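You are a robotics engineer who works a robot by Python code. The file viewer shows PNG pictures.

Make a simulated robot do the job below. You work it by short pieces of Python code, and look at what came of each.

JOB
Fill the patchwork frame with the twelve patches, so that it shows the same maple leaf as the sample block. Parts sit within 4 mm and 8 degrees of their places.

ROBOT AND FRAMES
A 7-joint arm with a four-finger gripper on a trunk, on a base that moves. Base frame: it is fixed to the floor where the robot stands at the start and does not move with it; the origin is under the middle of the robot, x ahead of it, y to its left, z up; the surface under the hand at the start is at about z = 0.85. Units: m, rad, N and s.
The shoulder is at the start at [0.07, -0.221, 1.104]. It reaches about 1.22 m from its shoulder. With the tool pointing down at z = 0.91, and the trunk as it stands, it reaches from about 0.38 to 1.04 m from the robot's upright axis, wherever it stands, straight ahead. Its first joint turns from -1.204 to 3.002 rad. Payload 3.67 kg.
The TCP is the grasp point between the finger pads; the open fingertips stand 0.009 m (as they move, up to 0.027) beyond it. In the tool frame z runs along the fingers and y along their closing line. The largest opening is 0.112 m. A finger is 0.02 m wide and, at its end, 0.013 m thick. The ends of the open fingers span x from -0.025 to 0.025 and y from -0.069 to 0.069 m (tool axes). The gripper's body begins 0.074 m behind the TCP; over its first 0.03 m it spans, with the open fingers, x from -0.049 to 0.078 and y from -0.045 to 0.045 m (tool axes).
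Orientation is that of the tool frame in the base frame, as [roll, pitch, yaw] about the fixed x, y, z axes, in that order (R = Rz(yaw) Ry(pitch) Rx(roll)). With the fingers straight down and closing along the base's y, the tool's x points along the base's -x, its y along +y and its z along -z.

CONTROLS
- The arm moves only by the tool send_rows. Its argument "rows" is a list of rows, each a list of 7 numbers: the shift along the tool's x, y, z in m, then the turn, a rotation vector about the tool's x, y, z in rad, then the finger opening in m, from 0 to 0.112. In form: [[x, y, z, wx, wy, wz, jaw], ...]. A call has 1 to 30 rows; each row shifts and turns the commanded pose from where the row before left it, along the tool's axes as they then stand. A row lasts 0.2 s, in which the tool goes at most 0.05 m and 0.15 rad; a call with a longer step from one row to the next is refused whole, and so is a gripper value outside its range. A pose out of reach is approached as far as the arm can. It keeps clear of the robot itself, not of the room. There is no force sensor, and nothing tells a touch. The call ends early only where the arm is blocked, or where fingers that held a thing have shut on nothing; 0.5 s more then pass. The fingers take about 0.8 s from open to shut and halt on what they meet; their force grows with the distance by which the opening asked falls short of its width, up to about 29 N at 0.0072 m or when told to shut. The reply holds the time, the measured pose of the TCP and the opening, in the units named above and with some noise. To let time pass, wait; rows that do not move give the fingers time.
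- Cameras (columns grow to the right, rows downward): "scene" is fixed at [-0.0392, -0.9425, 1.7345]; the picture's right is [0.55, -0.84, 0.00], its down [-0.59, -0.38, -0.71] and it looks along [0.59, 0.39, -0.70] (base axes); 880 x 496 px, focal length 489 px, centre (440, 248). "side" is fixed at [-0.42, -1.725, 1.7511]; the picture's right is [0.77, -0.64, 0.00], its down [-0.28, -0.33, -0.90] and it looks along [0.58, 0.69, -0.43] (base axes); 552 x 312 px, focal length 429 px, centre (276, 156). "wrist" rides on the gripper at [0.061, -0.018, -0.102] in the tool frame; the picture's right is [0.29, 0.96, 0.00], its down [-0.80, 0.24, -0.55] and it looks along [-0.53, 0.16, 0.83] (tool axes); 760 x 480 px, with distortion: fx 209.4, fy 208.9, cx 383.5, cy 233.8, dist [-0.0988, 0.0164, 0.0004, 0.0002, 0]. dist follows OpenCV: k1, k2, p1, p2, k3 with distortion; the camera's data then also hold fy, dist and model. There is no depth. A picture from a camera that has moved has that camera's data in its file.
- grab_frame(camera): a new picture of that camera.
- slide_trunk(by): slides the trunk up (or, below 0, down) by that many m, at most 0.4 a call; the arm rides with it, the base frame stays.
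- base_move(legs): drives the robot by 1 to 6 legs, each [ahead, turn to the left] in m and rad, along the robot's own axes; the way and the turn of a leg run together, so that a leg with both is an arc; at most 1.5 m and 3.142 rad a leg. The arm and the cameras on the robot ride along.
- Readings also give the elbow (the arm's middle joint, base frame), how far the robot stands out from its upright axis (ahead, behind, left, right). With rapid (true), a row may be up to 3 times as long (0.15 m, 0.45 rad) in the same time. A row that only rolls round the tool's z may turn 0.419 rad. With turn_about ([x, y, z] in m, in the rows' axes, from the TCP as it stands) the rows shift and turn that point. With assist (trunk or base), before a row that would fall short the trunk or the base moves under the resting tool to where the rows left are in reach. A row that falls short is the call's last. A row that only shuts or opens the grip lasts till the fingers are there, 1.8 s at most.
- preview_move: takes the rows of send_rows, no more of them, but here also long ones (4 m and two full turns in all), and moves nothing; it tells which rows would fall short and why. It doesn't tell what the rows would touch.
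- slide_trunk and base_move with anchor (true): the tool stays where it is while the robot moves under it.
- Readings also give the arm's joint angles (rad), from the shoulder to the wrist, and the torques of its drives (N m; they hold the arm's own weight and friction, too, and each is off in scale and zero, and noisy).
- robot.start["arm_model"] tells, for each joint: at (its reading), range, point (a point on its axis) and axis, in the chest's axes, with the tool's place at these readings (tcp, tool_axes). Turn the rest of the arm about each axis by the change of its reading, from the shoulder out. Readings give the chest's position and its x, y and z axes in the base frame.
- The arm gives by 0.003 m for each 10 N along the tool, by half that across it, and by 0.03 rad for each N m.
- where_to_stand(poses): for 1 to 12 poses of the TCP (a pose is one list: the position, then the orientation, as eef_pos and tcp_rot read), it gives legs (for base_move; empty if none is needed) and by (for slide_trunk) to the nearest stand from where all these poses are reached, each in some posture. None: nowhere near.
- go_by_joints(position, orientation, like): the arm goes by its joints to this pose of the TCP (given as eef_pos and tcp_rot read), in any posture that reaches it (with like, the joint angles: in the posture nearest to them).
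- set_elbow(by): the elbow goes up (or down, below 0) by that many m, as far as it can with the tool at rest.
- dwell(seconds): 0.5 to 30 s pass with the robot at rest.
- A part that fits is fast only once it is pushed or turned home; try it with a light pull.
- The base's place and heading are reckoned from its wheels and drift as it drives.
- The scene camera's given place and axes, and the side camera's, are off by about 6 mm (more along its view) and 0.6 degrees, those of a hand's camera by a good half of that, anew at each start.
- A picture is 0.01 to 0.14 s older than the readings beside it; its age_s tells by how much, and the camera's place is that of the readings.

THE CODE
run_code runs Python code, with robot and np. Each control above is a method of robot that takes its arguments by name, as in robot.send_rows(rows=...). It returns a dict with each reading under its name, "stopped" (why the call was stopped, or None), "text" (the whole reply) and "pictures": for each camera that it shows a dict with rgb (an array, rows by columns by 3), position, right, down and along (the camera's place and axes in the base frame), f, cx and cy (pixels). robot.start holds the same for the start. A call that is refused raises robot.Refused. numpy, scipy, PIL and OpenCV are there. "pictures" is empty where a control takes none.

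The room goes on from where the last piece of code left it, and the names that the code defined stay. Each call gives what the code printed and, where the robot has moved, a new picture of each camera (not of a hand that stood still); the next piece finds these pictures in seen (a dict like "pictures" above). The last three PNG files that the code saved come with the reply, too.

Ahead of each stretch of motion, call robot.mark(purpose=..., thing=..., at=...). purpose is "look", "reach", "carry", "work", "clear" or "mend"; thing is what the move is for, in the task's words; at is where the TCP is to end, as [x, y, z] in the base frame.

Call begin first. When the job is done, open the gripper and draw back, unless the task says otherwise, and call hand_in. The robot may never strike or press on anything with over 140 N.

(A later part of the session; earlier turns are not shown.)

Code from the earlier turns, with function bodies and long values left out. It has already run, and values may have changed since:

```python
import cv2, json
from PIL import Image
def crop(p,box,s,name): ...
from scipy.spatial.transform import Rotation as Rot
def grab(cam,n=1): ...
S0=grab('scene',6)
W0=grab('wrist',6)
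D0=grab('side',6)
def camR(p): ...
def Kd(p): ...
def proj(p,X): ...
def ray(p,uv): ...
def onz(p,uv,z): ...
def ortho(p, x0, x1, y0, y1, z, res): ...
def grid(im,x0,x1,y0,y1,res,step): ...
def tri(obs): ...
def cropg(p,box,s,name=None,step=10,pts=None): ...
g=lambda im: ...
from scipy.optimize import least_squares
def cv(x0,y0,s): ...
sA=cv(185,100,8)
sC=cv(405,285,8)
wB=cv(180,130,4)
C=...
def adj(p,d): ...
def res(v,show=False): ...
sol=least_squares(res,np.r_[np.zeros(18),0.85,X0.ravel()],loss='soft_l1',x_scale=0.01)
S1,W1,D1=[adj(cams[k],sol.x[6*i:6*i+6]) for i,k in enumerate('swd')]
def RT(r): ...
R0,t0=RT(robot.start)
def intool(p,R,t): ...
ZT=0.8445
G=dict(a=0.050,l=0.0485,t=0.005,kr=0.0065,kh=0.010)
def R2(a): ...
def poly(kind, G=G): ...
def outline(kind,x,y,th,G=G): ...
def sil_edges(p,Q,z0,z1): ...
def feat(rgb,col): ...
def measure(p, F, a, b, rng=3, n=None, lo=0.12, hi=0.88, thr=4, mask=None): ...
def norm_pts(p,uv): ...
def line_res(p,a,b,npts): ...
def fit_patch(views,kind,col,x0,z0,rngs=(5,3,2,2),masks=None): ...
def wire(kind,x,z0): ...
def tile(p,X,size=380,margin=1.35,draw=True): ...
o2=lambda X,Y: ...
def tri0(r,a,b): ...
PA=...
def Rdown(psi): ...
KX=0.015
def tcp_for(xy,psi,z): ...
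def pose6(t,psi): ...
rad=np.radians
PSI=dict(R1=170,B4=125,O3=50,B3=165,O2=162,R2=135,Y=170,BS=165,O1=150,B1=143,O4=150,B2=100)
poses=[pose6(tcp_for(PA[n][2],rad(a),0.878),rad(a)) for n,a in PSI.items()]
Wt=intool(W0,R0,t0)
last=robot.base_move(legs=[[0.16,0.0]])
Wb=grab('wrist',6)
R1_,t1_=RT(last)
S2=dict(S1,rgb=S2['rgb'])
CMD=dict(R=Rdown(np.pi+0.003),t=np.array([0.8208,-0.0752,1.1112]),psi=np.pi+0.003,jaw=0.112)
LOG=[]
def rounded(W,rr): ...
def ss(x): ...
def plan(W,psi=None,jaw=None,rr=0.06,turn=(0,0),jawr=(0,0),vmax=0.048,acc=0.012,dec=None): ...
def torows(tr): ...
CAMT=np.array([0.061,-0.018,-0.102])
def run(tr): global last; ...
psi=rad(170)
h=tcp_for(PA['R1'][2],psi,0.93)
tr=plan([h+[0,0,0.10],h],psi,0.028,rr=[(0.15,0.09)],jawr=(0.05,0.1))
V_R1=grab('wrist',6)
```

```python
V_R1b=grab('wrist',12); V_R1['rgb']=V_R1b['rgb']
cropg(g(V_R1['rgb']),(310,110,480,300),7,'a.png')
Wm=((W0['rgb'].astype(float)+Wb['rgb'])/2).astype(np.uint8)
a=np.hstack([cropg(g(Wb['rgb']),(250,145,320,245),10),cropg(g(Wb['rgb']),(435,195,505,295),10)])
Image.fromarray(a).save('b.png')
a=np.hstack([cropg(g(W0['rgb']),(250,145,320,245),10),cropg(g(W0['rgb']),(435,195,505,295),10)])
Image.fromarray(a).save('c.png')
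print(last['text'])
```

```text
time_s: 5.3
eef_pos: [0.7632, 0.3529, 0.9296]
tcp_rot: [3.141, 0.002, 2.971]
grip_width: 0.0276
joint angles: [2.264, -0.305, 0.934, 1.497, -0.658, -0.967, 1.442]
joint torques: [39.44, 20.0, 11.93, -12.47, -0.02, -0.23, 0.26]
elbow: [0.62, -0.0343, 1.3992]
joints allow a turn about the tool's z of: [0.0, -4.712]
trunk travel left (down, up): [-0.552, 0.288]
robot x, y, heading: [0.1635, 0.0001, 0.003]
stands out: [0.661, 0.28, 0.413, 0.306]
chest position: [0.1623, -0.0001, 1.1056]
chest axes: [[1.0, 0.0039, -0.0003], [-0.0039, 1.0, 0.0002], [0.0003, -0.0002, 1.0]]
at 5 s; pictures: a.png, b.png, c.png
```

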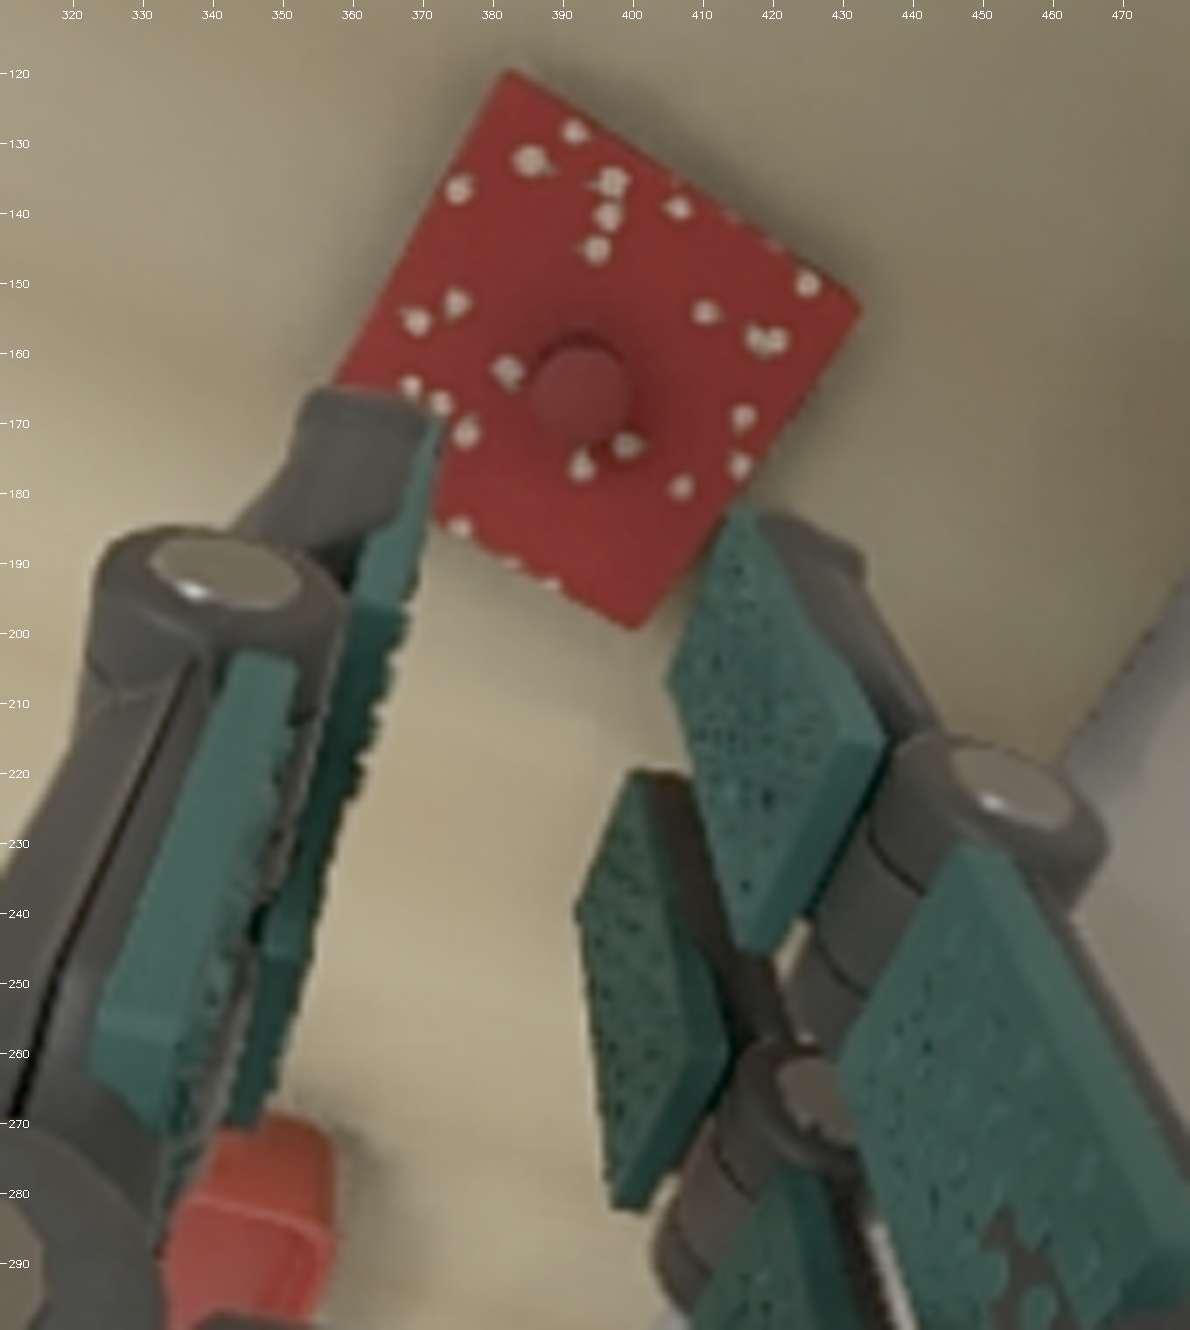

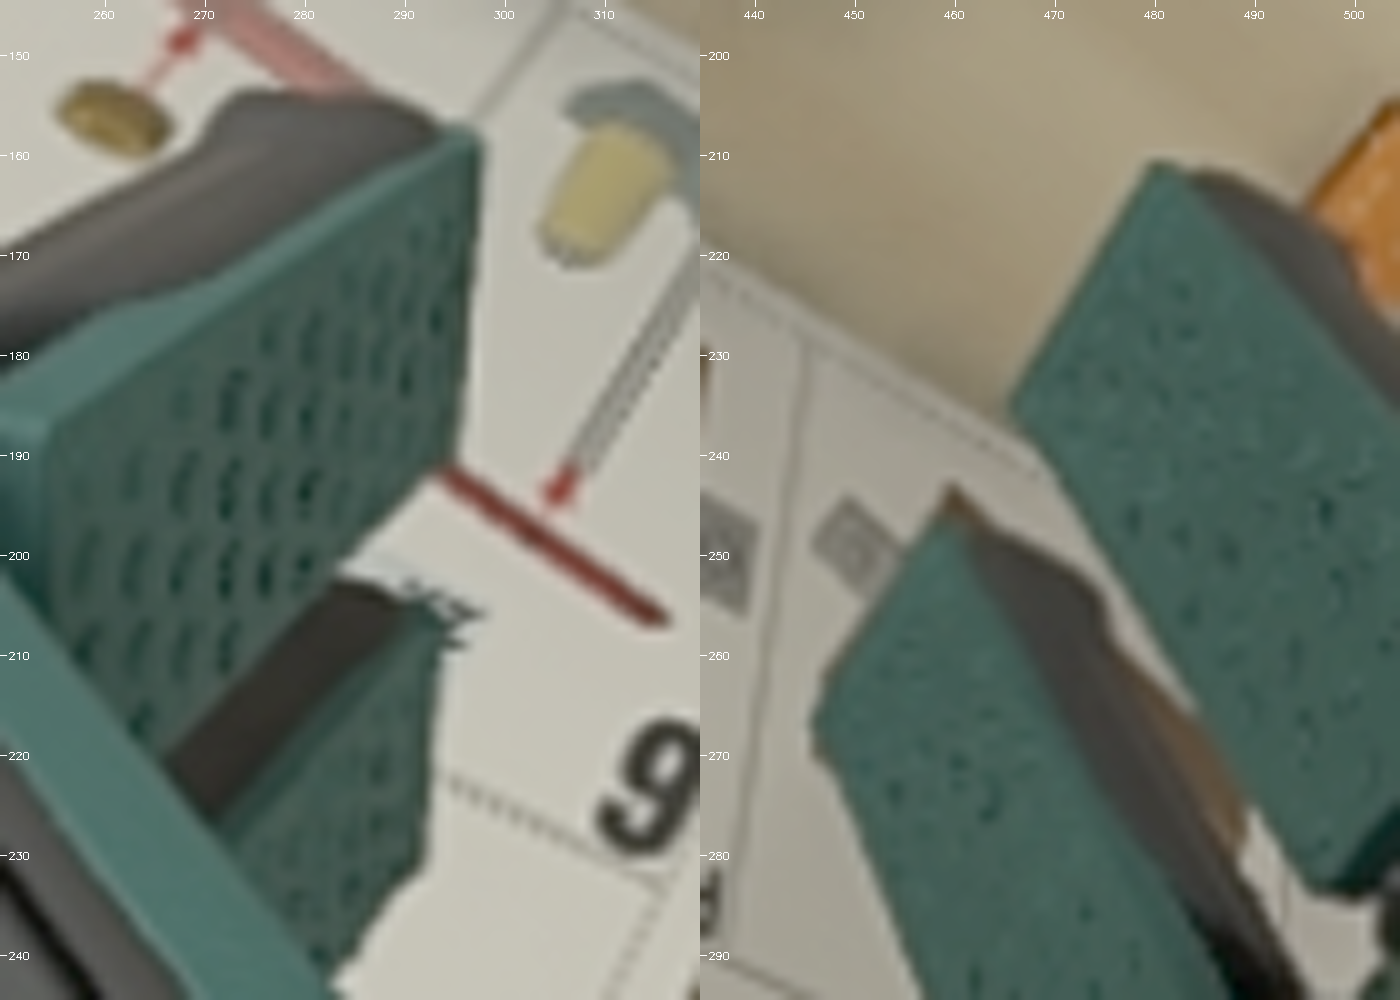

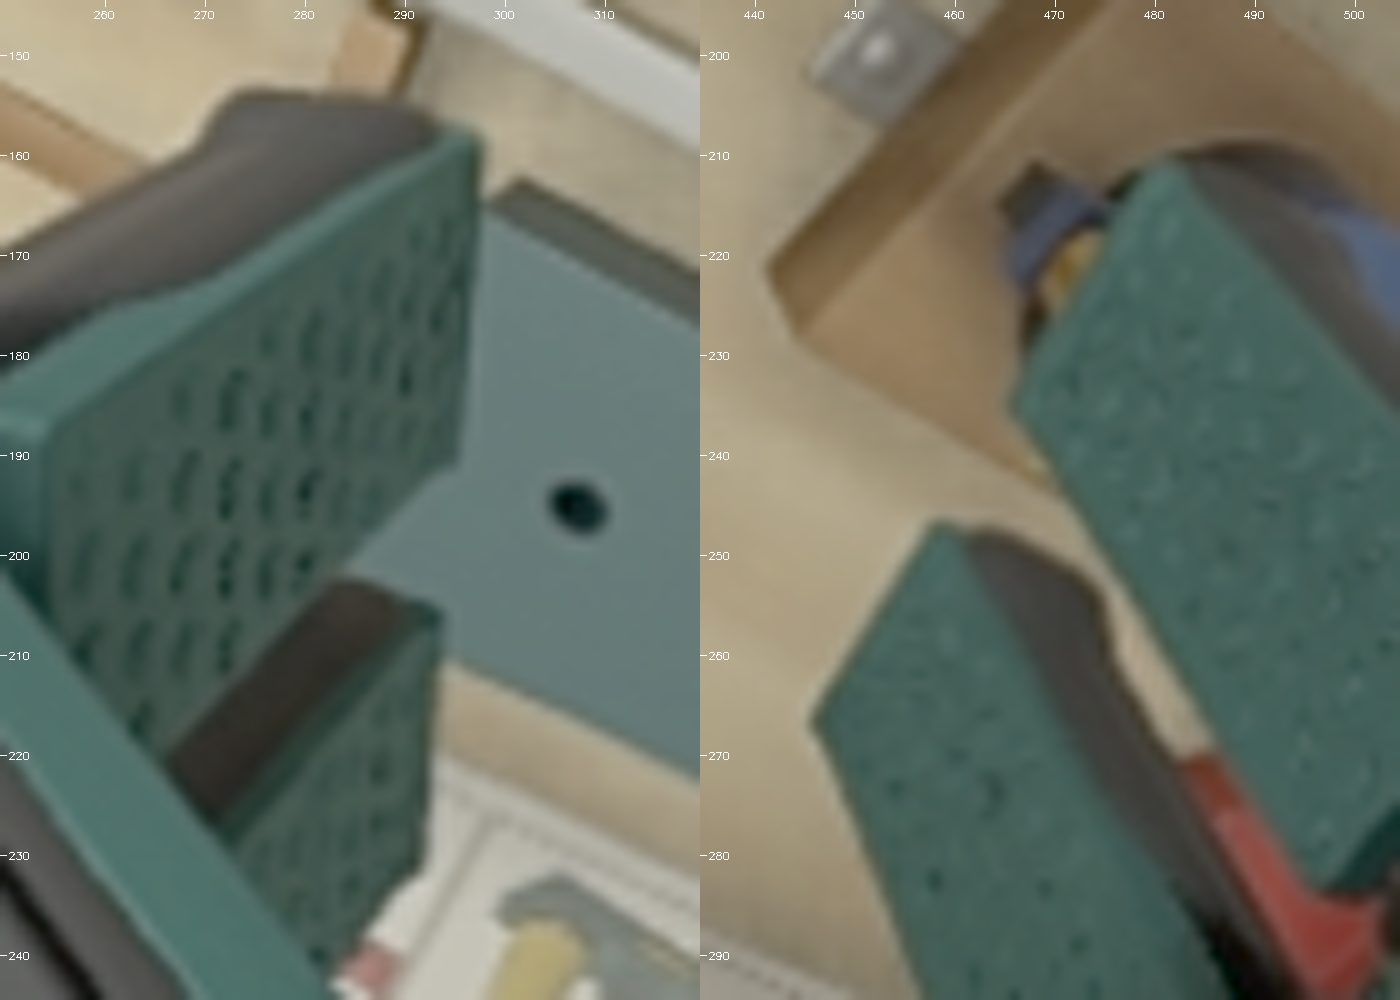

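```python
fL=cv(250,145,10); fR=lambda X,Y:cv(435,195,10)(X-700,Y); fC=cv(310,110,7)
Rct=Rot.from_matrix([R0.T@camR(W0),R1_.T@camR(Wb),RT(last)[0].T@camR(V_R1)]).mean().as_matrix()
print(Rct)
WT0=dict(W0,position=CAMT.copy(),right=Rct[:,0],down=Rct[:,1],along=Rct[:,2])
def fing_res(d,gm,show=False):
    c=adj(WT0,d); xo,xi,dy,z1,z2,kx,ky,kz,px,py,pz=gm
    y1=0.0559+dy; y2=0.0139+dy
    O=[((xo,-y1,z1),fL(482,133)),((xi,-y1,z1),fL(459,460)),((-xi,-y1,z1),fL(443,610)),((-xo,-y1,z1),fL(424,868)),
       ((xo,y1,z1),fR(1152,155)),((xi,y1,z1),fR(1006,408)),((-xi,y1,z1),fR(936,516)),((-xo,y1,z1),fR(808,722)),
       ((xo,-y2,z2),fC(449,418)),((xo,y2,z2),fC(733,502)),((xi,y2,z2),fC(664,680)),((-xi,y2,z2),fC(630,767)),((-xo,y2,z2),fC(573,908)),
       ((kx,-y1-ky,z1+kz),wB(148,203)),((kx,y1+ky,z1+kz),wB(1445,540)),((kx,-y2-ky,z2+kz),fC(226,574)),((kx,y2+ky,z2+kz),fC(1013,789)),
       ((px,-py,pz),wB(468,648)),((px,py,pz),wB(1345,795))]
    r=[(proj(c,X)-uv)/0.5 for X,uv in O]
    if show: print(np.round(np.array(r).T*0.5,1))
    l1=np.hypot(y1+ky-py,z1+kz-pz); l2=np.hypot(y2+ky-py,z2+kz-pz)
    if show: print(l1,l2)
    return np.r_[np.ravel(r),d[:3]/0.0035,d[3:]/0.005,dy/0.0005,(z1-0.009)/0.0004,(z2-0.0268)/0.0004,(l1-l2)/0.0001]
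gm0=[0.024,0.006,0,0.009,0.0268,0.026,0.007,-0.048,0.026,0.026,-0.074]
s=least_squares(lambda v:fing_res(v[:6],v[6:]),np.r_[np.zeros(6),gm0],x_scale=0.001)
print(s.x); print(np.sqrt(np.diag(np.linalg.inv(s.jac.T@s.jac)))); fing_res(s.x[:6],s.x[6:],True)
HE=s.x[:6]; GM=s.x[6:]
WT=adj(WT0,HE)
def view(p,R,t,W=None):
    W=W or WT
    q=dict(p); q['position']=t+R@W['position']; q['right'],q['down'],q['along']=(R@camR(W)).T; return q
V=view(V_R1,CMD['R'],CMD['t'])
for z in (0.847,0.8495,0.852):
    Q=onz(V,[fC(509,65),fC(866,305),fC(637,634)],z); print(z,np.linalg.norm(np.diff(Q,axis=0),axis=1),(Q[0]+Q[2])/2)
print(onz(V,[fC(580,395),fC(531,395),fC(630,395)],0.8575))
```

```text
[[ 0.2883 -0.7973 -0.5303]
 [ 0.9575  0.2386  0.1618]
 [-0.0025 -0.5544  0.8322]]
[ 0.0024 -0.0029 -0.0034 -0.0099 -0.0001 -0.0045  0.0246  0.0051 -0.0001  0.009   0.0268  0.0248  0.0135 -0.0465  0.0255  0.0281 -0.0761]
[0.0006 0.0004 0.0007 0.0023 0.0041 0.0017 0.0002 0.0002 0.0002 0.0003 0.0003 0.0004 0.0003 0.0006 0.0006 0.0003 0.0007]
[[ 0.3 -0.4 -0.  -0.1  0.3 -0.2 -0.2  0.   0.1  0.1 -0.2 -0.1 -0.3  0.6  1.1 -0.7 -0.6  0.  -0. ]
 [-0.1 -0.2 -0.3 -0.4  0.5 -0.2  0.4 -0.2 -0.1  0.   0.2 -0.3  0.5  0.7 -0.4 -0.3 -0.1 -0.3  0.3]]
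0.05648798859773026 0.05647532466884281
0.847 [0.0523 0.0527] [0.7439 0.3595 0.847 ]
0.8495 [0.0516 0.052 ] [0.7433 0.3593 0.8495]
0.852 [0.0509 0.0513] [0.7426 0.3591 0.852 ]
[[0.7436 0.359  0.8575]
 [0.7443 0.3531 0.8575]
 [0.7429 0.365  0.8575]]
at 5 s; pictures: none, as the robot has not moved
```

```python
cropg(g(V_R1['rgb']),(40,70,300,300),5,'a.png',20)
cropg(g(Wb['rgb']),(400,30,680,250),5,'b.png',20)
a=np.hstack([cropg(g(V_R1['rgb']),(480,70,580,190),6),cropg(g(Wb['rgb']),(280,40,420,160),6)])
Image.fromarray(a).save('c.png')
```

```text
at 5 s; pictures: a.png, b.png, c.png
```

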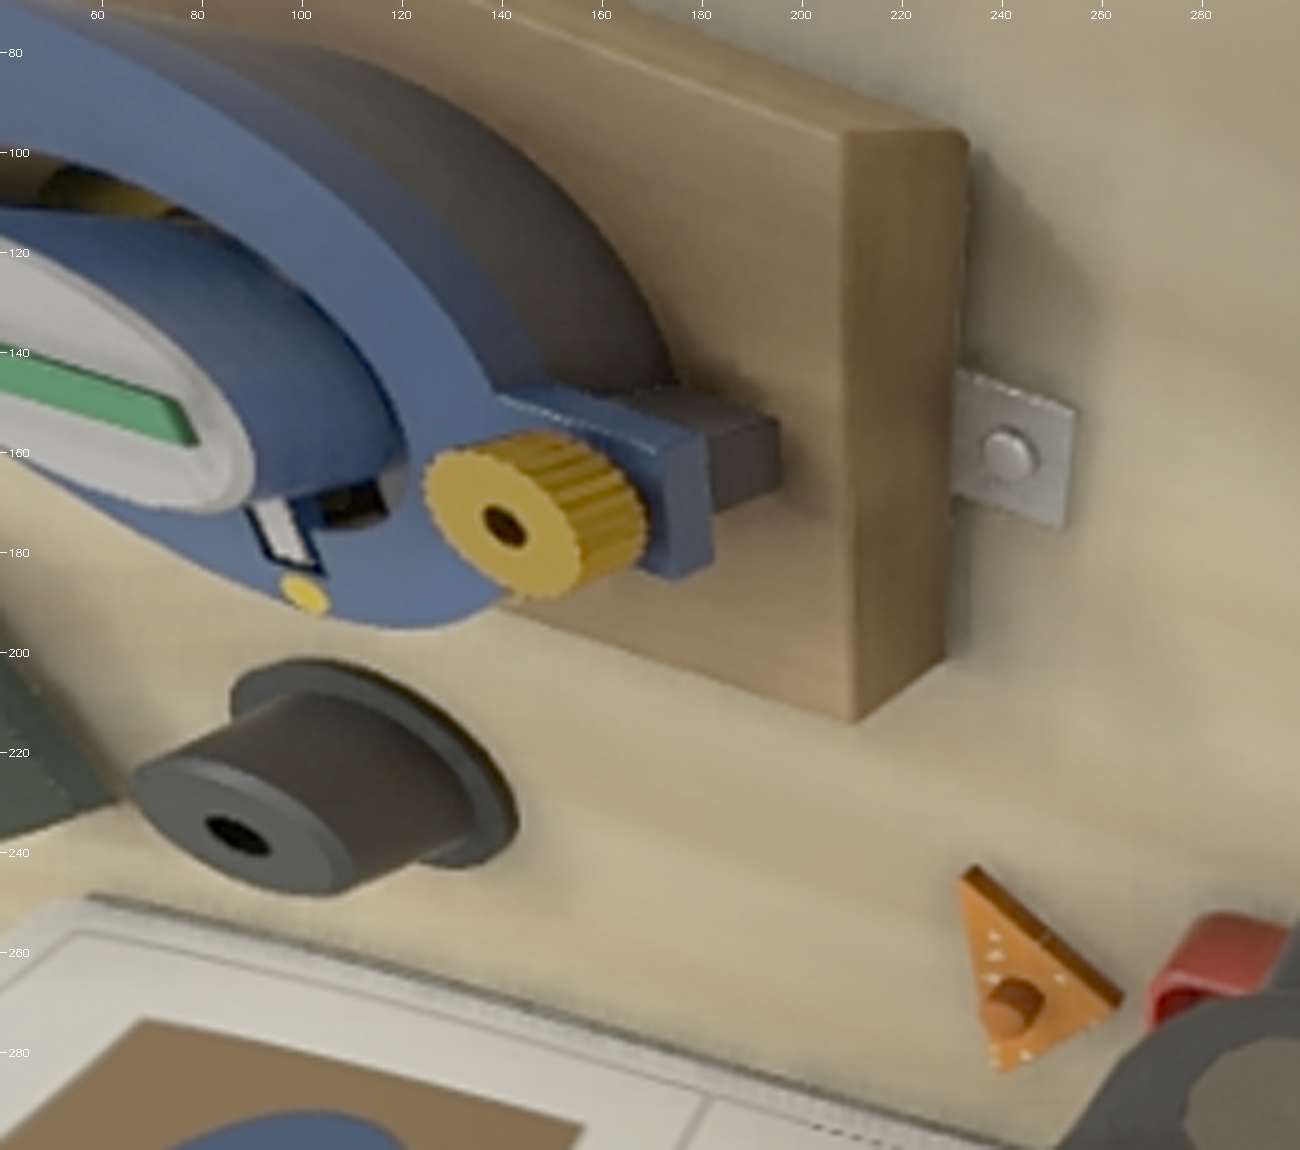

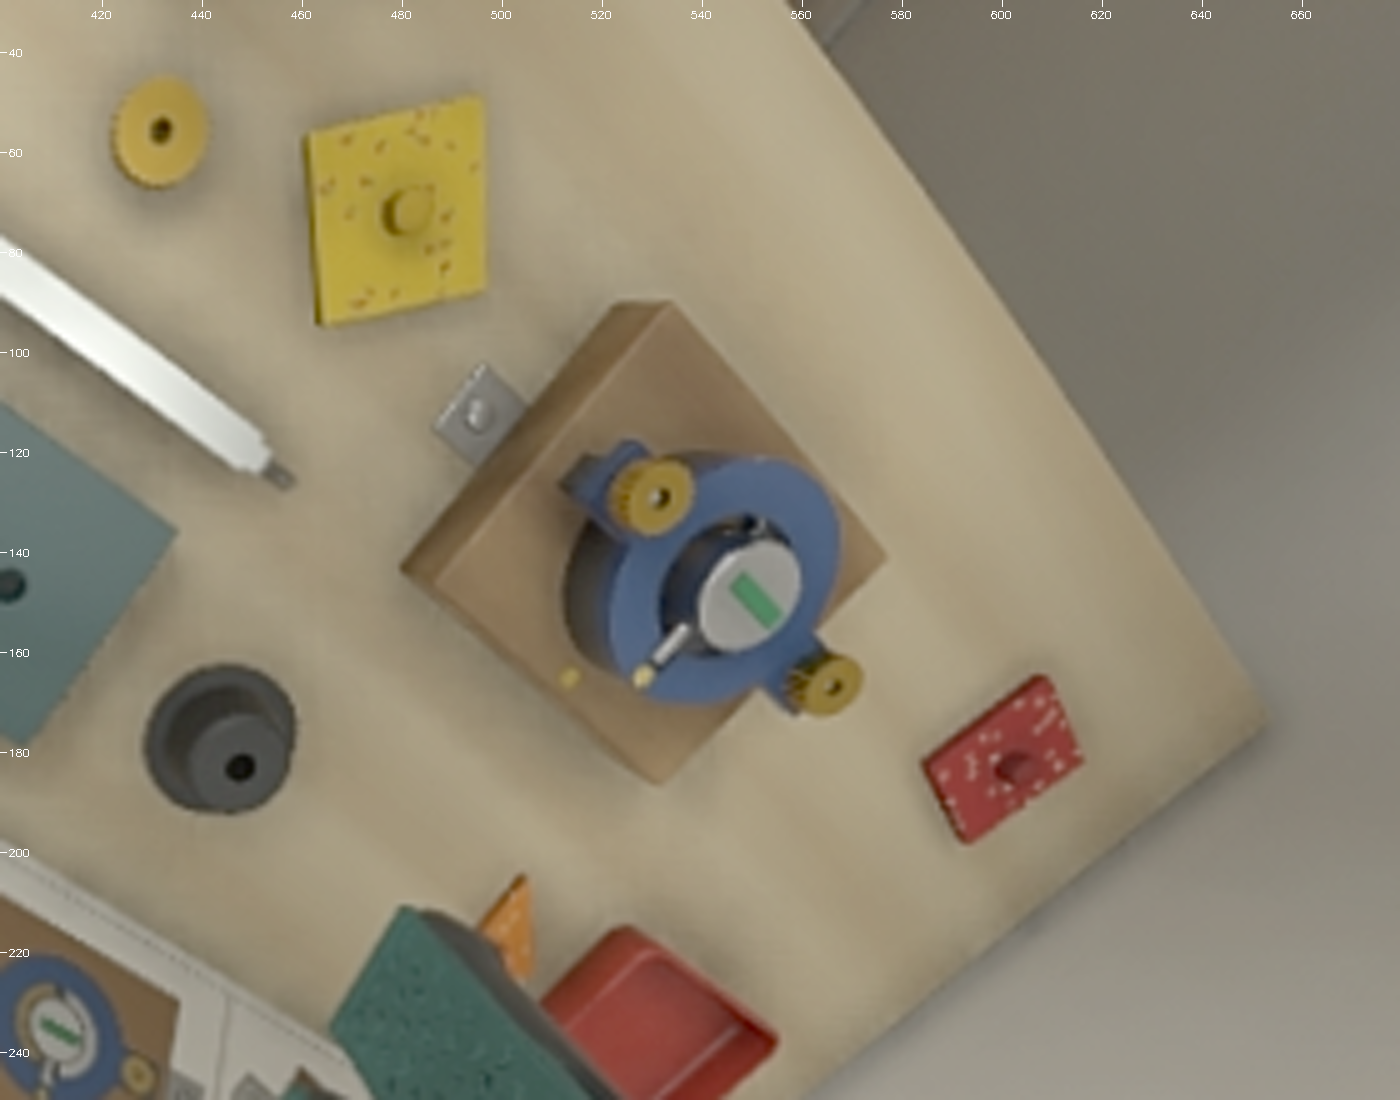

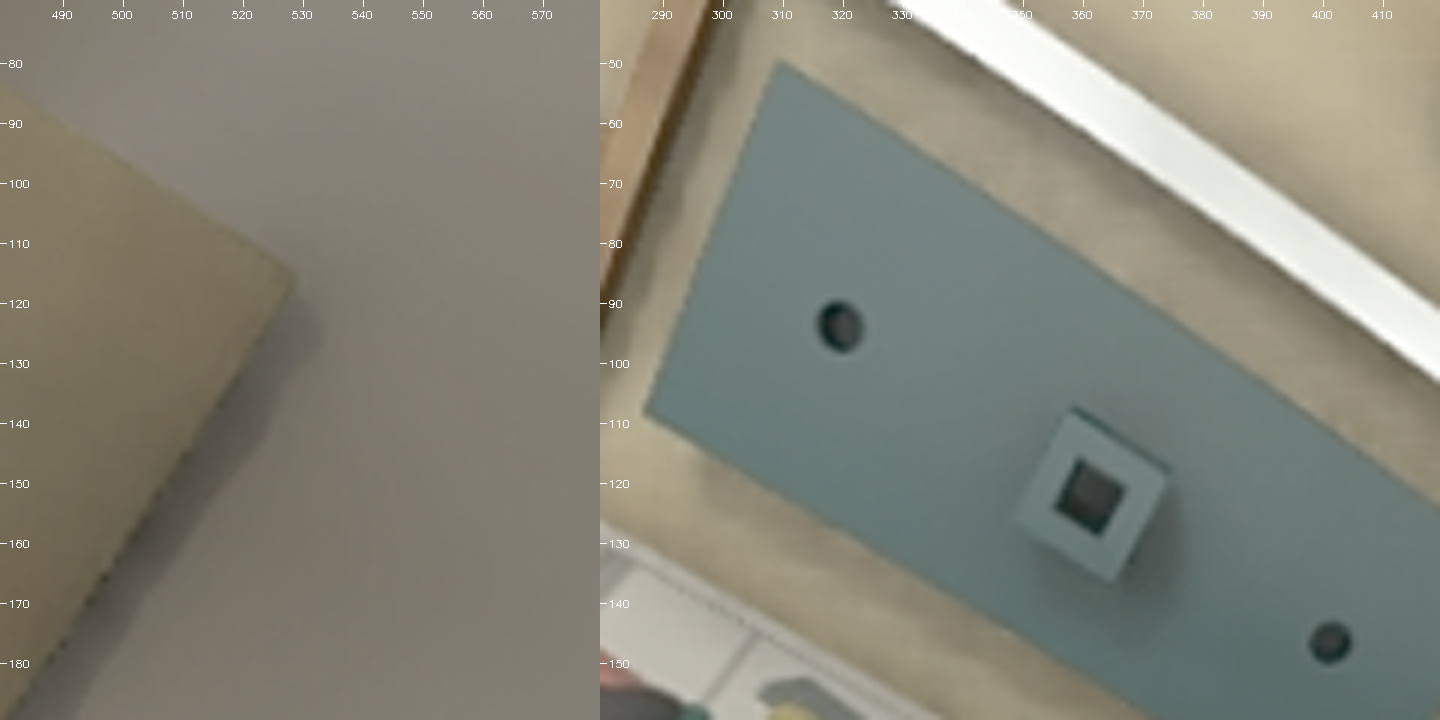

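```python
vA=cv(40,70,5); bA=cv(400,30,5); vB=cv(480,70,6); bB=lambda X,Y:cv(280,40,6)(X-600,Y)
def add(n,h=None,**o):
    if n in C: C[n][0].update(o)
    else: C[n]=(o,h)
add('tabFL',b=bA(1270,718),v=vB(301,278)); add('hole1',b=bB(1330,642)); add('hole2',b=bB(840,326)); add('sock',b=bB(1090,497))
add('blk1',b=bA(240,767),v=vA(238,835)); add('nut',b=bA(161,129)); add('rodtip',b=bA(290,482))
add('rs1',b=bA(1086,760),v=fC(866,305)); add('rs2',b=bA(966,846),v=fC(637,634)); add('rs3',0.005,b=bA(1046,673),v=fC(509,65))
add('ynut',b=bA(833,686),v=vA(505,525),s=sA(594,274)); add('ydot',b=bA(643,676),v=vA(305,593))
add('wb1',b=bA(890,557),v=vA(846,135),w=wB(1373,367),s=sA(484,405)); add('wb2',b=bA(658,787),v=vA(853,725))
add('gr1',b=bA(784,617),v=vA(172,403)); add('gr2',b=bA(768,632),v=vA(193,448))
add('knob',b=bA(1021,769),v=fC(580,395),w=wB(1489,466))
add('dotA',0.005,b=bA(997,759),v=fC(507,371)); add('dotB',0.005,b=bA(1063,756),v=fC(768,339));  add('dotC',0.005,b=bA(1040,698),v=fC(530,160))
add('o1t',0.005,b=bA(527,877),v=vA(959,877))
def meanpose(r,w):
    R,t=RT(r); Rw=camR(w)@Rct.T
    Rm=Rot.from_matrix([R,Rw]).mean().as_matrix()
    return Rm,(t+w['position']-Rm@CAMT)/2
TP={'w':meanpose(robot.start,W0),'b':(Rot.from_matrix([R1_,camR(Wb)@Rct.T]).mean().as_matrix(),(t1_+Wb['position']-R1_@CAMT)/2),'v':meanpose(last,V_R1)}
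names=list(C)
def mkcams(v):
    cs={'s':adj(S0,v[0:6]),'d':adj(D0,v[6:12])}; W=adj(WT0,v[12:18])
    for i,(k,p) in enumerate((('w',W0),('b',Wb),('v',V_R1))):
        d=v[29+6*i:35+6*i]; cs[k]=view(p,Rot.from_rotvec(d[3:]).as_matrix()@TP[k][0],TP[k][1]+d[:3],W)
    return cs
IDX={k:[i for i,n in enumerate(names) if k in C[n][0]] for k in 'sdwbv'}
UV={k:np.array([C[names[i]][0][k] for i in IDX[k]]) for k in IDX}
def res2(v):
    cs=mkcams(v); zt=v[47]; X=v[48:].reshape(-1,3)
    r=[v[0:3]/.006,v[3:6]/.009,v[6:9]/.006,v[9:12]/.009,fing_res(v[12:18],v[18:29]),v[29:35]/[.003,.003,.0008,.002,.002,.005],v[35:41]/([.0008]*3+[.002]*3),v[41:47]/([.0008]*3+[.002]*3)]
    r.append([(x[2]-zt-C[n][1])/0.0007 for n,x in zip(names,X) if C[n][1] is not None])
    for k in IDX: r.append(((proj(cs[k],X[IDX[k]])-UV[k])/0.4).ravel())
    return np.concatenate(r)
v0=np.r_[sol.x[0:6],sol.x[12:18],HE,GM,np.zeros(18),ZT]; cs=mkcams(v0)
X0=np.array([tri([(cs[k],uv) for k,uv in C[n][0].items()])[0] for n in names])
s2=least_squares(res2,np.r_[v0,X0.ravel()],loss='soft_l1',x_scale=0.001)
v=s2.x; print(v[:18].reshape(3,6)); print(v[29:47].reshape(3,6)); sd=np.sqrt(np.diag(np.linalg.inv(s2.jac.T@s2.jac))); print('zt',v[47],sd[47])
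cs=mkcams(v); PT=dict(zip(names,v[48:].reshape(-1,3)))
for n in names: print(n,PT[n],{k:tuple(float(a) for a in np.round(proj(cs[k],PT[n])-uv,1)) for k,uv in C[n][0].items()})
print(TP['v'][1]+v[41:44]-CMD['t'])
```

```text
[[ 0.0044 -0.0015 -0.0011 -0.0182  0.0009 -0.0045]
 [-0.001   0.0007  0.001   0.0037 -0.0057 -0.0049]
 [ 0.0026 -0.0025 -0.0037 -0.0074 -0.0002 -0.0027]]
[[ 0.0022 -0.0002  0.0005 -0.0005 -0.0002  0.0013]
 [-0.0002  0.     -0.0001  0.0003  0.0001 -0.0013]
 [ 0.0001 -0.     -0.0003 -0.001   0.      0.0016]]
zt 0.8488605225577386 0.0011828090312313417
tabFL [0.6898 0.4656 0.8476] {'s': (-0.2, -0.0), 'w': (-0.0, 0.5), 'd': (-0.1, -0.4), 'b': (0.7, 0.0), 'v': (-0.2, -0.0)}
hole1 [ 0.8109 -0.047   0.8747] {'s': (0.2, -0.1), 'w': (-0.0, -0.1), 'b': (0.1, -0.0)}
hole2 [ 0.7747 -0.1815  0.8747] {'s': (0.1, -0.2), 'w': (-0.0, -0.0), 'd': (0.2, 0.2), 'b': (0.1, -0.1)}
sock [ 0.7927 -0.1142  0.8981] {'s': (0.0, 0.0), 'w': (0.1, 0.0), 'b': (-0.1, -0.0)}
blk1 [0.8426 0.0481 0.8779] {'s': (0.2, 0.1), 'w': (0.2, -0.1), 'b': (0.0, 0.1), 'v': (-0.0, 0.0)}
blk2 [ 0.5762 -0.2681  0.8786] {'s': (0.1, -0.1), 'w': (0.1, -0.1)}
nut [ 0.6833 -0.0461  0.8616] {'s': (0.1, -0.0), 'w': (-0.1, -0.0), 'b': (0.1, 0.0)}
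ycone [ 0.6085 -0.0608  0.9596] {'s': (-0.0, 0.0), 'w': (-0.0, 0.0), 'd': (0.0, -0.0)}
pcone [ 0.584  -0.3976  0.9583] {'s': (-0.0, 0.0), 'd': (0.1, -0.0)}
rh1 [ 0.6844 -0.2768  0.8734] {'s': (0.0, -0.0), 'w': (0.0, -0.0)}
rh2 [ 0.6524 -0.4121  0.8576] {'s': (0.1, -0.1), 'w': (0.1, -0.1)}
rodtip [0.7557 0.031  0.854 ] {'s': (-0.2, 0.0), 'w': (0.1, 0.1), 'b': (-0.2, -0.0)}
pic1 [ 0.7872 -0.5039  0.8901] {'s': (-0.1, -0.1), 'w': (-0.0, 0.0), 'd': (0.0, 0.4)}
pic2 [ 0.8083 -0.5106  0.927 ] {'s': (-0.0, 0.3), 'w': (-0.0, 0.1), 'd': (-0.1, -0.1)}
pic3 [ 0.8164 -0.3989  0.8909] {'s': (-0.0, -0.3), 'w': (-0.0, -0.0), 'd': (-0.0, 0.6)}
bt1a [ 0.6056 -0.1955  0.8539] {'s': (-0.1, 0.0), 'w': (-0.0, 0.0)}
bt1b [ 0.6462 -0.1408  0.8537] {'s': (-0.4, -0.1), 'w': (-0.2, 0.1)}
bt1c [ 0.6542 -0.1893  0.8538] {'s': (0.1, -0.1), 'w': (0.0, -0.1)}
rs1 [0.7315 0.3904 0.8542] {'s': (-0.2, 0.2), 'w': (-0.1, -0.0), 'b': (-0.1, -0.1), 'v': (0.0, 0.1)}
rs2 [0.7782 0.3704 0.8538] {'s': (0.5, 0.1), 'w': (-0.1, -0.1), 'b': (0.4, -0.3), 'v': (0.0, 0.1)}
pin1 [ 0.687  -0.4482  0.9379] {'s': (-0.2, 0.3), 'w': (-0.1, 0.2)}
pin2 [ 0.6757 -0.4913  0.938 ] {'s': (0.0, -0.0), 'w': (0.0, -0.0)}
f1 [ 0.6029 -0.648   0.8639] {'s': (-0.1, 0.1), 'd': (0.3, -0.1)}
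f2 [ 0.5526 -0.8271  0.8647] {'s': (-0.0, 0.0), 'd': (0.1, -0.1)}
f3 [ 0.4245 -0.5985  0.8631] {'s': (0.1, -0.1), 'd': (-0.2, 0.1)}
f4 [ 0.3756 -0.7764  0.8489] {'s': (0.0, -0.1), 'd': (-0.1, 0.2)}
tabBR [ 0.8255 -1.0563  0.8487] {'s': (0.1, 0.1), 'd': (-0.1, -0.5)}
tabFR [ 0.3021 -0.9116  0.8487] {'s': (0.2, -0.0), 'd': (-0.5, -0.2)}
st1 [ 0.6826 -0.863   0.8488] {'s': (0.1, -0.0), 'd': (-0.1, -0.0)}
r21 [ 0.4036 -0.8308  0.8539] {'s': (-0.1, 0.0), 'd': (0.2, 0.1)}
r22 [ 0.353  -0.8808  0.849 ] {'s': (-0.1, -0.0), 'd': (0.2, 0.1)}
scr [ 0.4597 -0.8133  0.852 ] {'s': (0.0, -0.0), 'd': (-0.0, 0.0)}
postTR [ 0.9069 -0.5542  1.1144] {'s': (-0.1, 0.1), 'd': (0.1, -0.1)}
rs3 [0.7111 0.3446 0.8532] {'b': (0.5, 0.0), 'v': (-0.1, 0.1)}
ynut [0.7488 0.1974 0.9184] {'b': (0.1, 0.2), 'v': (-0.0, -0.0), 's': (0.1, 0.5)}
ydot [0.7679 0.1445 0.9062] {'b': (0.0, -0.0), 'v': (0.0, 0.0)}
wb1 [0.7055 0.2256 0.877 ] {'b': (-0.1, -0.0), 'v': (0.0, 0.0), 'w': (-0.0, -0.2), 's': (-0.2, -0.4)}
wb2 [0.8006 0.1984 0.8769] {'b': (0.0, -0.1), 'v': (0.0, 0.0)}
gr1 [0.7375 0.1658 0.9192] {'b': (0.0, -0.1), 'v': (0.0, 0.1)}
gr2 [0.7427 0.164  0.9191] {'b': (0.0, -0.2), 'v': (0.0, 0.1)}
knob [0.7451 0.3574 0.8602] {'b': (-0.3, 0.1), 'v': (-0.0, -0.1), 'w': (0.3, 0.1)}
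dotA [0.7449 0.3487 0.8547] {'b': (-0.5, -0.4), 'v': (0.1, 0.0)}
dotB [0.7368 0.3795 0.8544] {'b': (-0.8, 1.4), 'v': (0.1, -0.3)}
dotC [0.7205 0.3483 0.8542] {'b': (-0.3, 0.3), 'v': (0.1, -0.2)}
o1t [0.8536 0.1901 0.8538] {'b': (0.0, 0.2), 'v': (-0.0, -0.1)}
[ 0.0026 -0.0011 -0.0008]
at 5 s; pictures: none, as the robot has not moved
```

```python
ZT=0.849; HE=v[12:18].copy(); WT=adj(WT0,HE); S1=cs['s']; D1=cs['d']; W1=cs['w']; Wb1=cs['b']; VR1=cs['v']
def height(p,uv0,uv1,z0):
    a=onz(p,uv0,z0)[0]; zs=np.linspace(z0-0.02,z0+0.02,801)
    e=np.linalg.norm(proj(p,np.c_[np.full(801,a[0]),np.full(801,a[1]),zs])-uv1,axis=1); return zs[e.argmin()]-z0,e.min()
print('thick',height(VR1,vA(977,864),vA(959,877),ZT),'knob',height(VR1,vA(1023,998),vA(1007,1016),ZT+.005))
G.update(a=0.0504,kh=0.007)
S2=dict(S1,rgb=S2['rgb'])
for n,(k,c,x0) in PA.items():
    Vv={'Y':Wb1,'O2':Wb1,'R1':VR1,'O1':VR1,'B1':W1}.get(n,S2)
    if n=='R1': x0=[0.7447,0.3575,rad(-24)]
    x,e,m=fit_patch([Vv],k,c,x0,ZT,rngs=(4,3,2,2)); PA[n][2]=x
    print(n,x[:2],np.degrees(x[2]).round(1),round(e,2),m)
off=TP['v'][1]+v[41:44]-CMD['t']
tgt=tcp_for(PA['R1'][2],CMD['psi'],ZT+0.005+0.001+0.0268)-off
print(tgt)
GRIP=0.007
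robot.mark(purpose='reach',thing='red square patch',at=[float(a) for a in tgt])
tr=plan([tgt+[0,0,0.022],tgt],rr=0.012,acc=0.008,dec=0.005)
tr.append((tgt,CMD['psi'],GRIP))
run(tr)
H_R1=grab('wrist',8); H_R1['cmd']=dict(CMD); H_R1['r']=last
cropg(g(H_R1['rgb']),(310,110,480,300),7,'a.png')
```

```text
thick (np.float64(0.006099999999999994), np.float64(0.8608685660311411)) knob (np.float64(0.006750000000000034), np.float64(0.44145662698249966))
Y [0.6784 0.0297] 32.4 0.46 95
R1 [0.7446 0.3573] -24.1 0.22 141
R2 [ 0.3786 -0.8566] -0.6 0.09 68
BS [ 0.807 -0.624] 40.9 0.09 43
B1 [ 0.6355 -0.1758] -36.8 0.22 75
B2 [ 0.6411 -0.7791] -92.8 0.08 42
B3 [ 0.778  -0.9577] -164.8 0.05 46
B4 [ 0.5006 -0.8971] 116.1 0.13 52
O1 [0.887  0.1965] 82.2 0.24 72
O2 [ 0.7439 -0.4072] -48.6 0.34 80
O3 [ 0.616  -0.5358] -160.2 0.19 41
O4 [ 0.5398 -0.5155] 146.5 0.14 39
[0.7568 0.3558 0.8826]
7 rows; stopped None cmd [0.7568 0.3558 0.8826] err mm [ 1.7 -0.  -0.1] cam [ 0.4 -0.4  0.8] rot mrad [ 0.6 -0.1  3.9] grip 0.012 q [2.192, -0.318, 0.932, 1.506, -0.74, -0.934, 1.503] chest z 1.1041
at 7 s; pictures: scene, wrist, side, a.png
```

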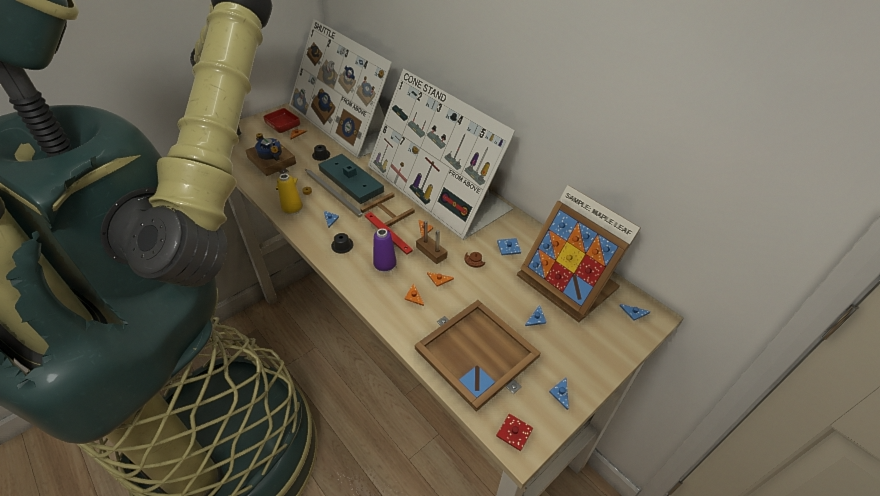

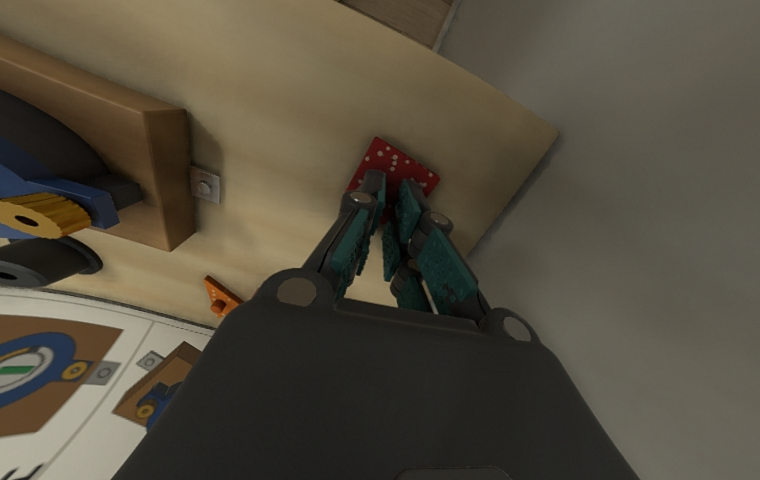

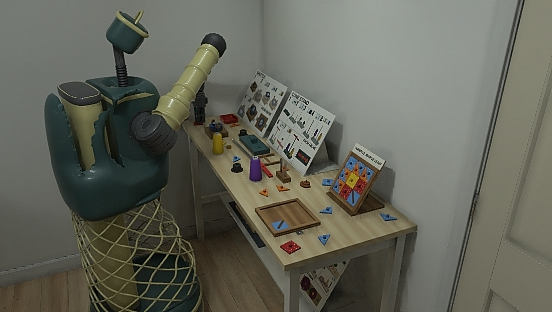

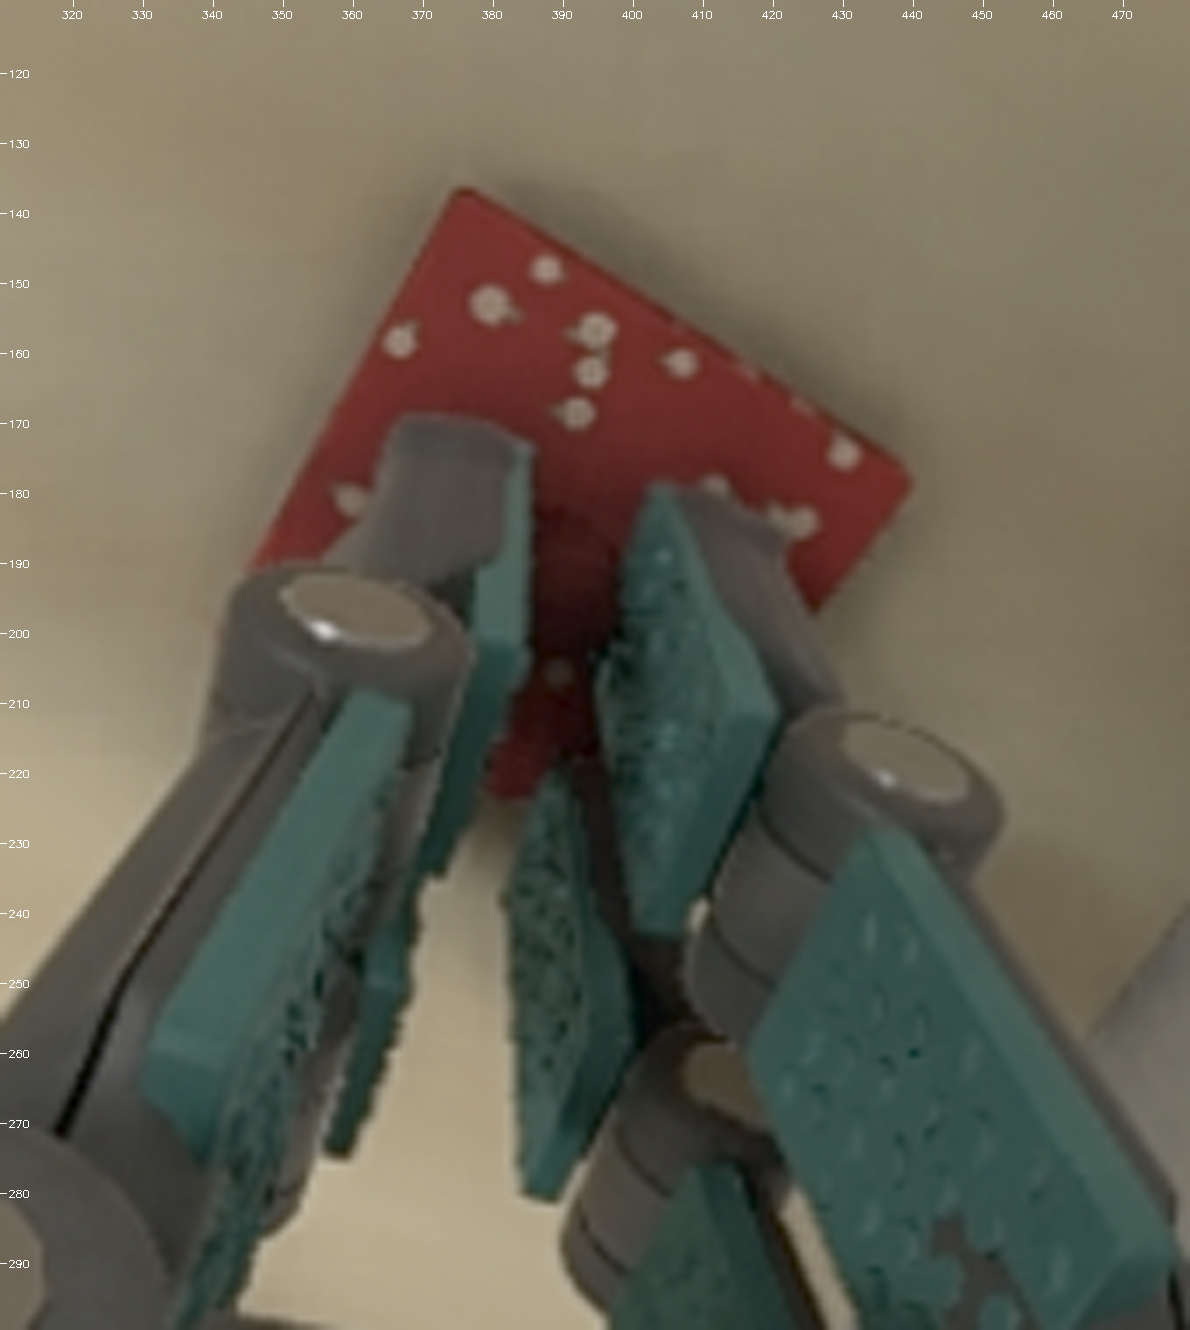

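```python
def mkmask(polys):
    m=np.zeros((480,760),np.uint8)
    body=[(105,480),(228,308),(250,295),(272,268),(315,264),(335,292),(480,316),(495,304),(535,318),(560,355),(645,480)]
    for pl in polys+[body]: cv2.fillPoly(m,[np.round(np.array(pl)).astype(np.int32)],1)
    return cv2.dilate(m,cv2.getStructuringElement(cv2.MORPH_ELLIPSE,(7,7)))
f_=lambda L:[fC(*q) for q in L]
M12=mkmask([f_([(395,412),(480,412),(537,440),(530,680),(450,880),(355,1160),(300,1330),(-100,1330),(-100,1130),(195,750),(230,590),(300,565),(355,525)]),
            f_([(645,480),(710,485),(790,530),(790,580),(845,700),(930,725),(1005,800),(980,895),(1190,1170),(1300,1450),(560,1400),(520,1195),(498,900),(550,770),(595,690)])])
M28=mkmask([f_([(305,385),(390,388),(450,418),(410,620),(260,1130),(150,1330),(-150,1330),(-150,1130),(70,740),(95,570),(150,527),(230,522),(285,465)]),
            f_([(730,500),(790,508),(865,552),(868,600),(940,725),(1040,750),(1110,830),(1075,915),(1190,1100),(1300,1450),(680,1400),(610,1210),(572,908),(630,767),(690,775),(663,680)])])
RH=Rdown(0.0)
def handview(p): return view(p,RH,np.zeros(3))
def fit4(p,kind,col,x0,z0,mask,rngs=(4,3,2,2),zsig=0.01):
    x=np.r_[x0,z0]; F=feat(p['rgb'],col)
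    E=lambda x:sil_edges(p,outline(kind,*x[:3]),x[3],x[3]+G['t'])
    for rng in rngs:
        M=[norm_pts(p,measure(p,F,a,b,rng,n=60,lo=0.06,hi=0.94,mask=mask,thr=3)) for a,b in E(x)]
        f=lambda x:np.r_[np.concatenate([line_res(p,a,b,m) for (a,b),m in zip(E(x),M)]),np.full(100,0.1*(x[3]-z0)/zsig)]
        s=least_squares(f,x,loss='cauchy',f_scale=0.5,x_scale=[.001,.001,.03,.001]); x=s.x
    return x,np.median(np.abs(s.fun[:-100])).round(2),[len(m) for m in M]
hv=handview(H_R1)
print(fit4(hv,'sq','r',[KX,0,PA['R1'][2][2]-CMD['psi']],-0.0328,M12))
hv0=handview(V_R1)
dA_=[(575,131),(530,160),(458,189),(612,181),(609,214),(596,248),(679,207),(807,284)]
dB_=[(547,268),(490,303),(400,341),(596,329),(591,371),(578,412),(682,362),(844,452)]
dz=V_R1['cmd']['t'][2]-CMD['t'][2]
for zt in (-0.025,-0.026,-0.027,-0.028,-0.029,-0.030):
    a=onz(hv0,f_(dA_),zt-dz)[:,:2]; b=onz(hv,f_(dB_),zt)[:,:2]
    print(zt,np.linalg.norm(a-a.mean(0))/np.linalg.norm(b-b.mean(0)))
# frame from the scene camera
zr=0.8637
Qo=onz(S1,[sC(583,117),sC(1087,543),sC(571,985),sC(77,485)],zr); Qi=onz(S1,[sC(580,172),sC(1012,540),sC(574,903),sC(152,486)],zr)
for Q in(Qo,Qi):
    d=np.roll(Q,-1,0)-Q; print(Q.mean(0),np.linalg.norm(d,axis=1),np.degrees(np.arctan2(d[:,1],d[:,0])))
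Q=onz(S1,[sC(431,759),sC(574,903),sC(721,774)],zr-0.001); print(np.linalg.norm(np.diff(Q,axis=0),axis=1))
```

```text
(array([ 0.0131,  0.0002, -3.3886, -0.0335]), np.float64(0.05), [0, 15, 60, 53])
-0.025 1.0162669272381961
-0.026 1.0142122958763615
-0.027 1.012188641522044
-0.028 1.0101952688713067
-0.029 1.0082315032745564
-0.03 1.006296689975261
[ 0.4888 -0.7124  0.8637] [0.1858 0.1862 0.184  0.1862] [-105.596   164.0768   74.3831  -15.3717]
[ 0.4892 -0.7121  0.8637] [0.159  0.157  0.1564 0.1572] [-105.444   163.6114   74.6246  -15.4693]
[0.0508 0.0516]
at 7 s; pictures: none, as the robot has not moved
```

```python
FR=dict(x=0.489,y=-0.7123,a=rad(-15.55),w=0.1565,W=0.186,zr=0.8637,zf=0.857)
def f2w(r,u,FR=FR):
    a=FR['a']; return np.array([FR['x'],FR['y']])+u*np.array([np.cos(a),np.sin(a)])+r*np.array([np.sin(a),-np.cos(a)])
psi=rad(178.5); h=tcp_for(f2w(0.052,0),psi,0.98)
tr=plan([[CMD['t'][0],CMD['t'][1],1.035],[h[0],h[1],1.035],h],psi,rr=[(0.13,0.22),(0.2,0.055)],turn=(0.05,0.02),vmax=0.0495)
print(len(tr))
robot.mark(purpose='carry',thing='red square patch',at=[float(h[0]),float(h[1]),0.891])
run(tr)
def snap(n=8):
    p=grab('wrist',n); p['cmd']=dict(CMD); p['r']={k:v for k,v in last.items() if k!='pictures'}; p['R'],p['t']=meanpose(last,p); return p
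F1=snap()
print(fit4(handview(F1),'sq','r',[0.0131,0,-3.3886],-0.0335,M12))
cropg(g(F1['rgb']),(280,50,620,320),4,'a.png',20)
```

```text
30
30 rows; stopped None cmd [ 0.4901 -0.7628  0.98  ] err mm [0.8 3.6 1.8] cam [1.6 2.5 2.9] rot mrad [-3.7 -2.9  3.6] grip 0.012 q [1.714, 2.049, 1.702, 2.021, -1.531, -1.831, -0.003] chest z 1.1108
(array([ 0.0129,  0.0001, -3.3877, -0.0335]), np.float64(0.06), [0, 15, 60, 52])
at 16 s; pictures: scene, wrist, side, a.png
```

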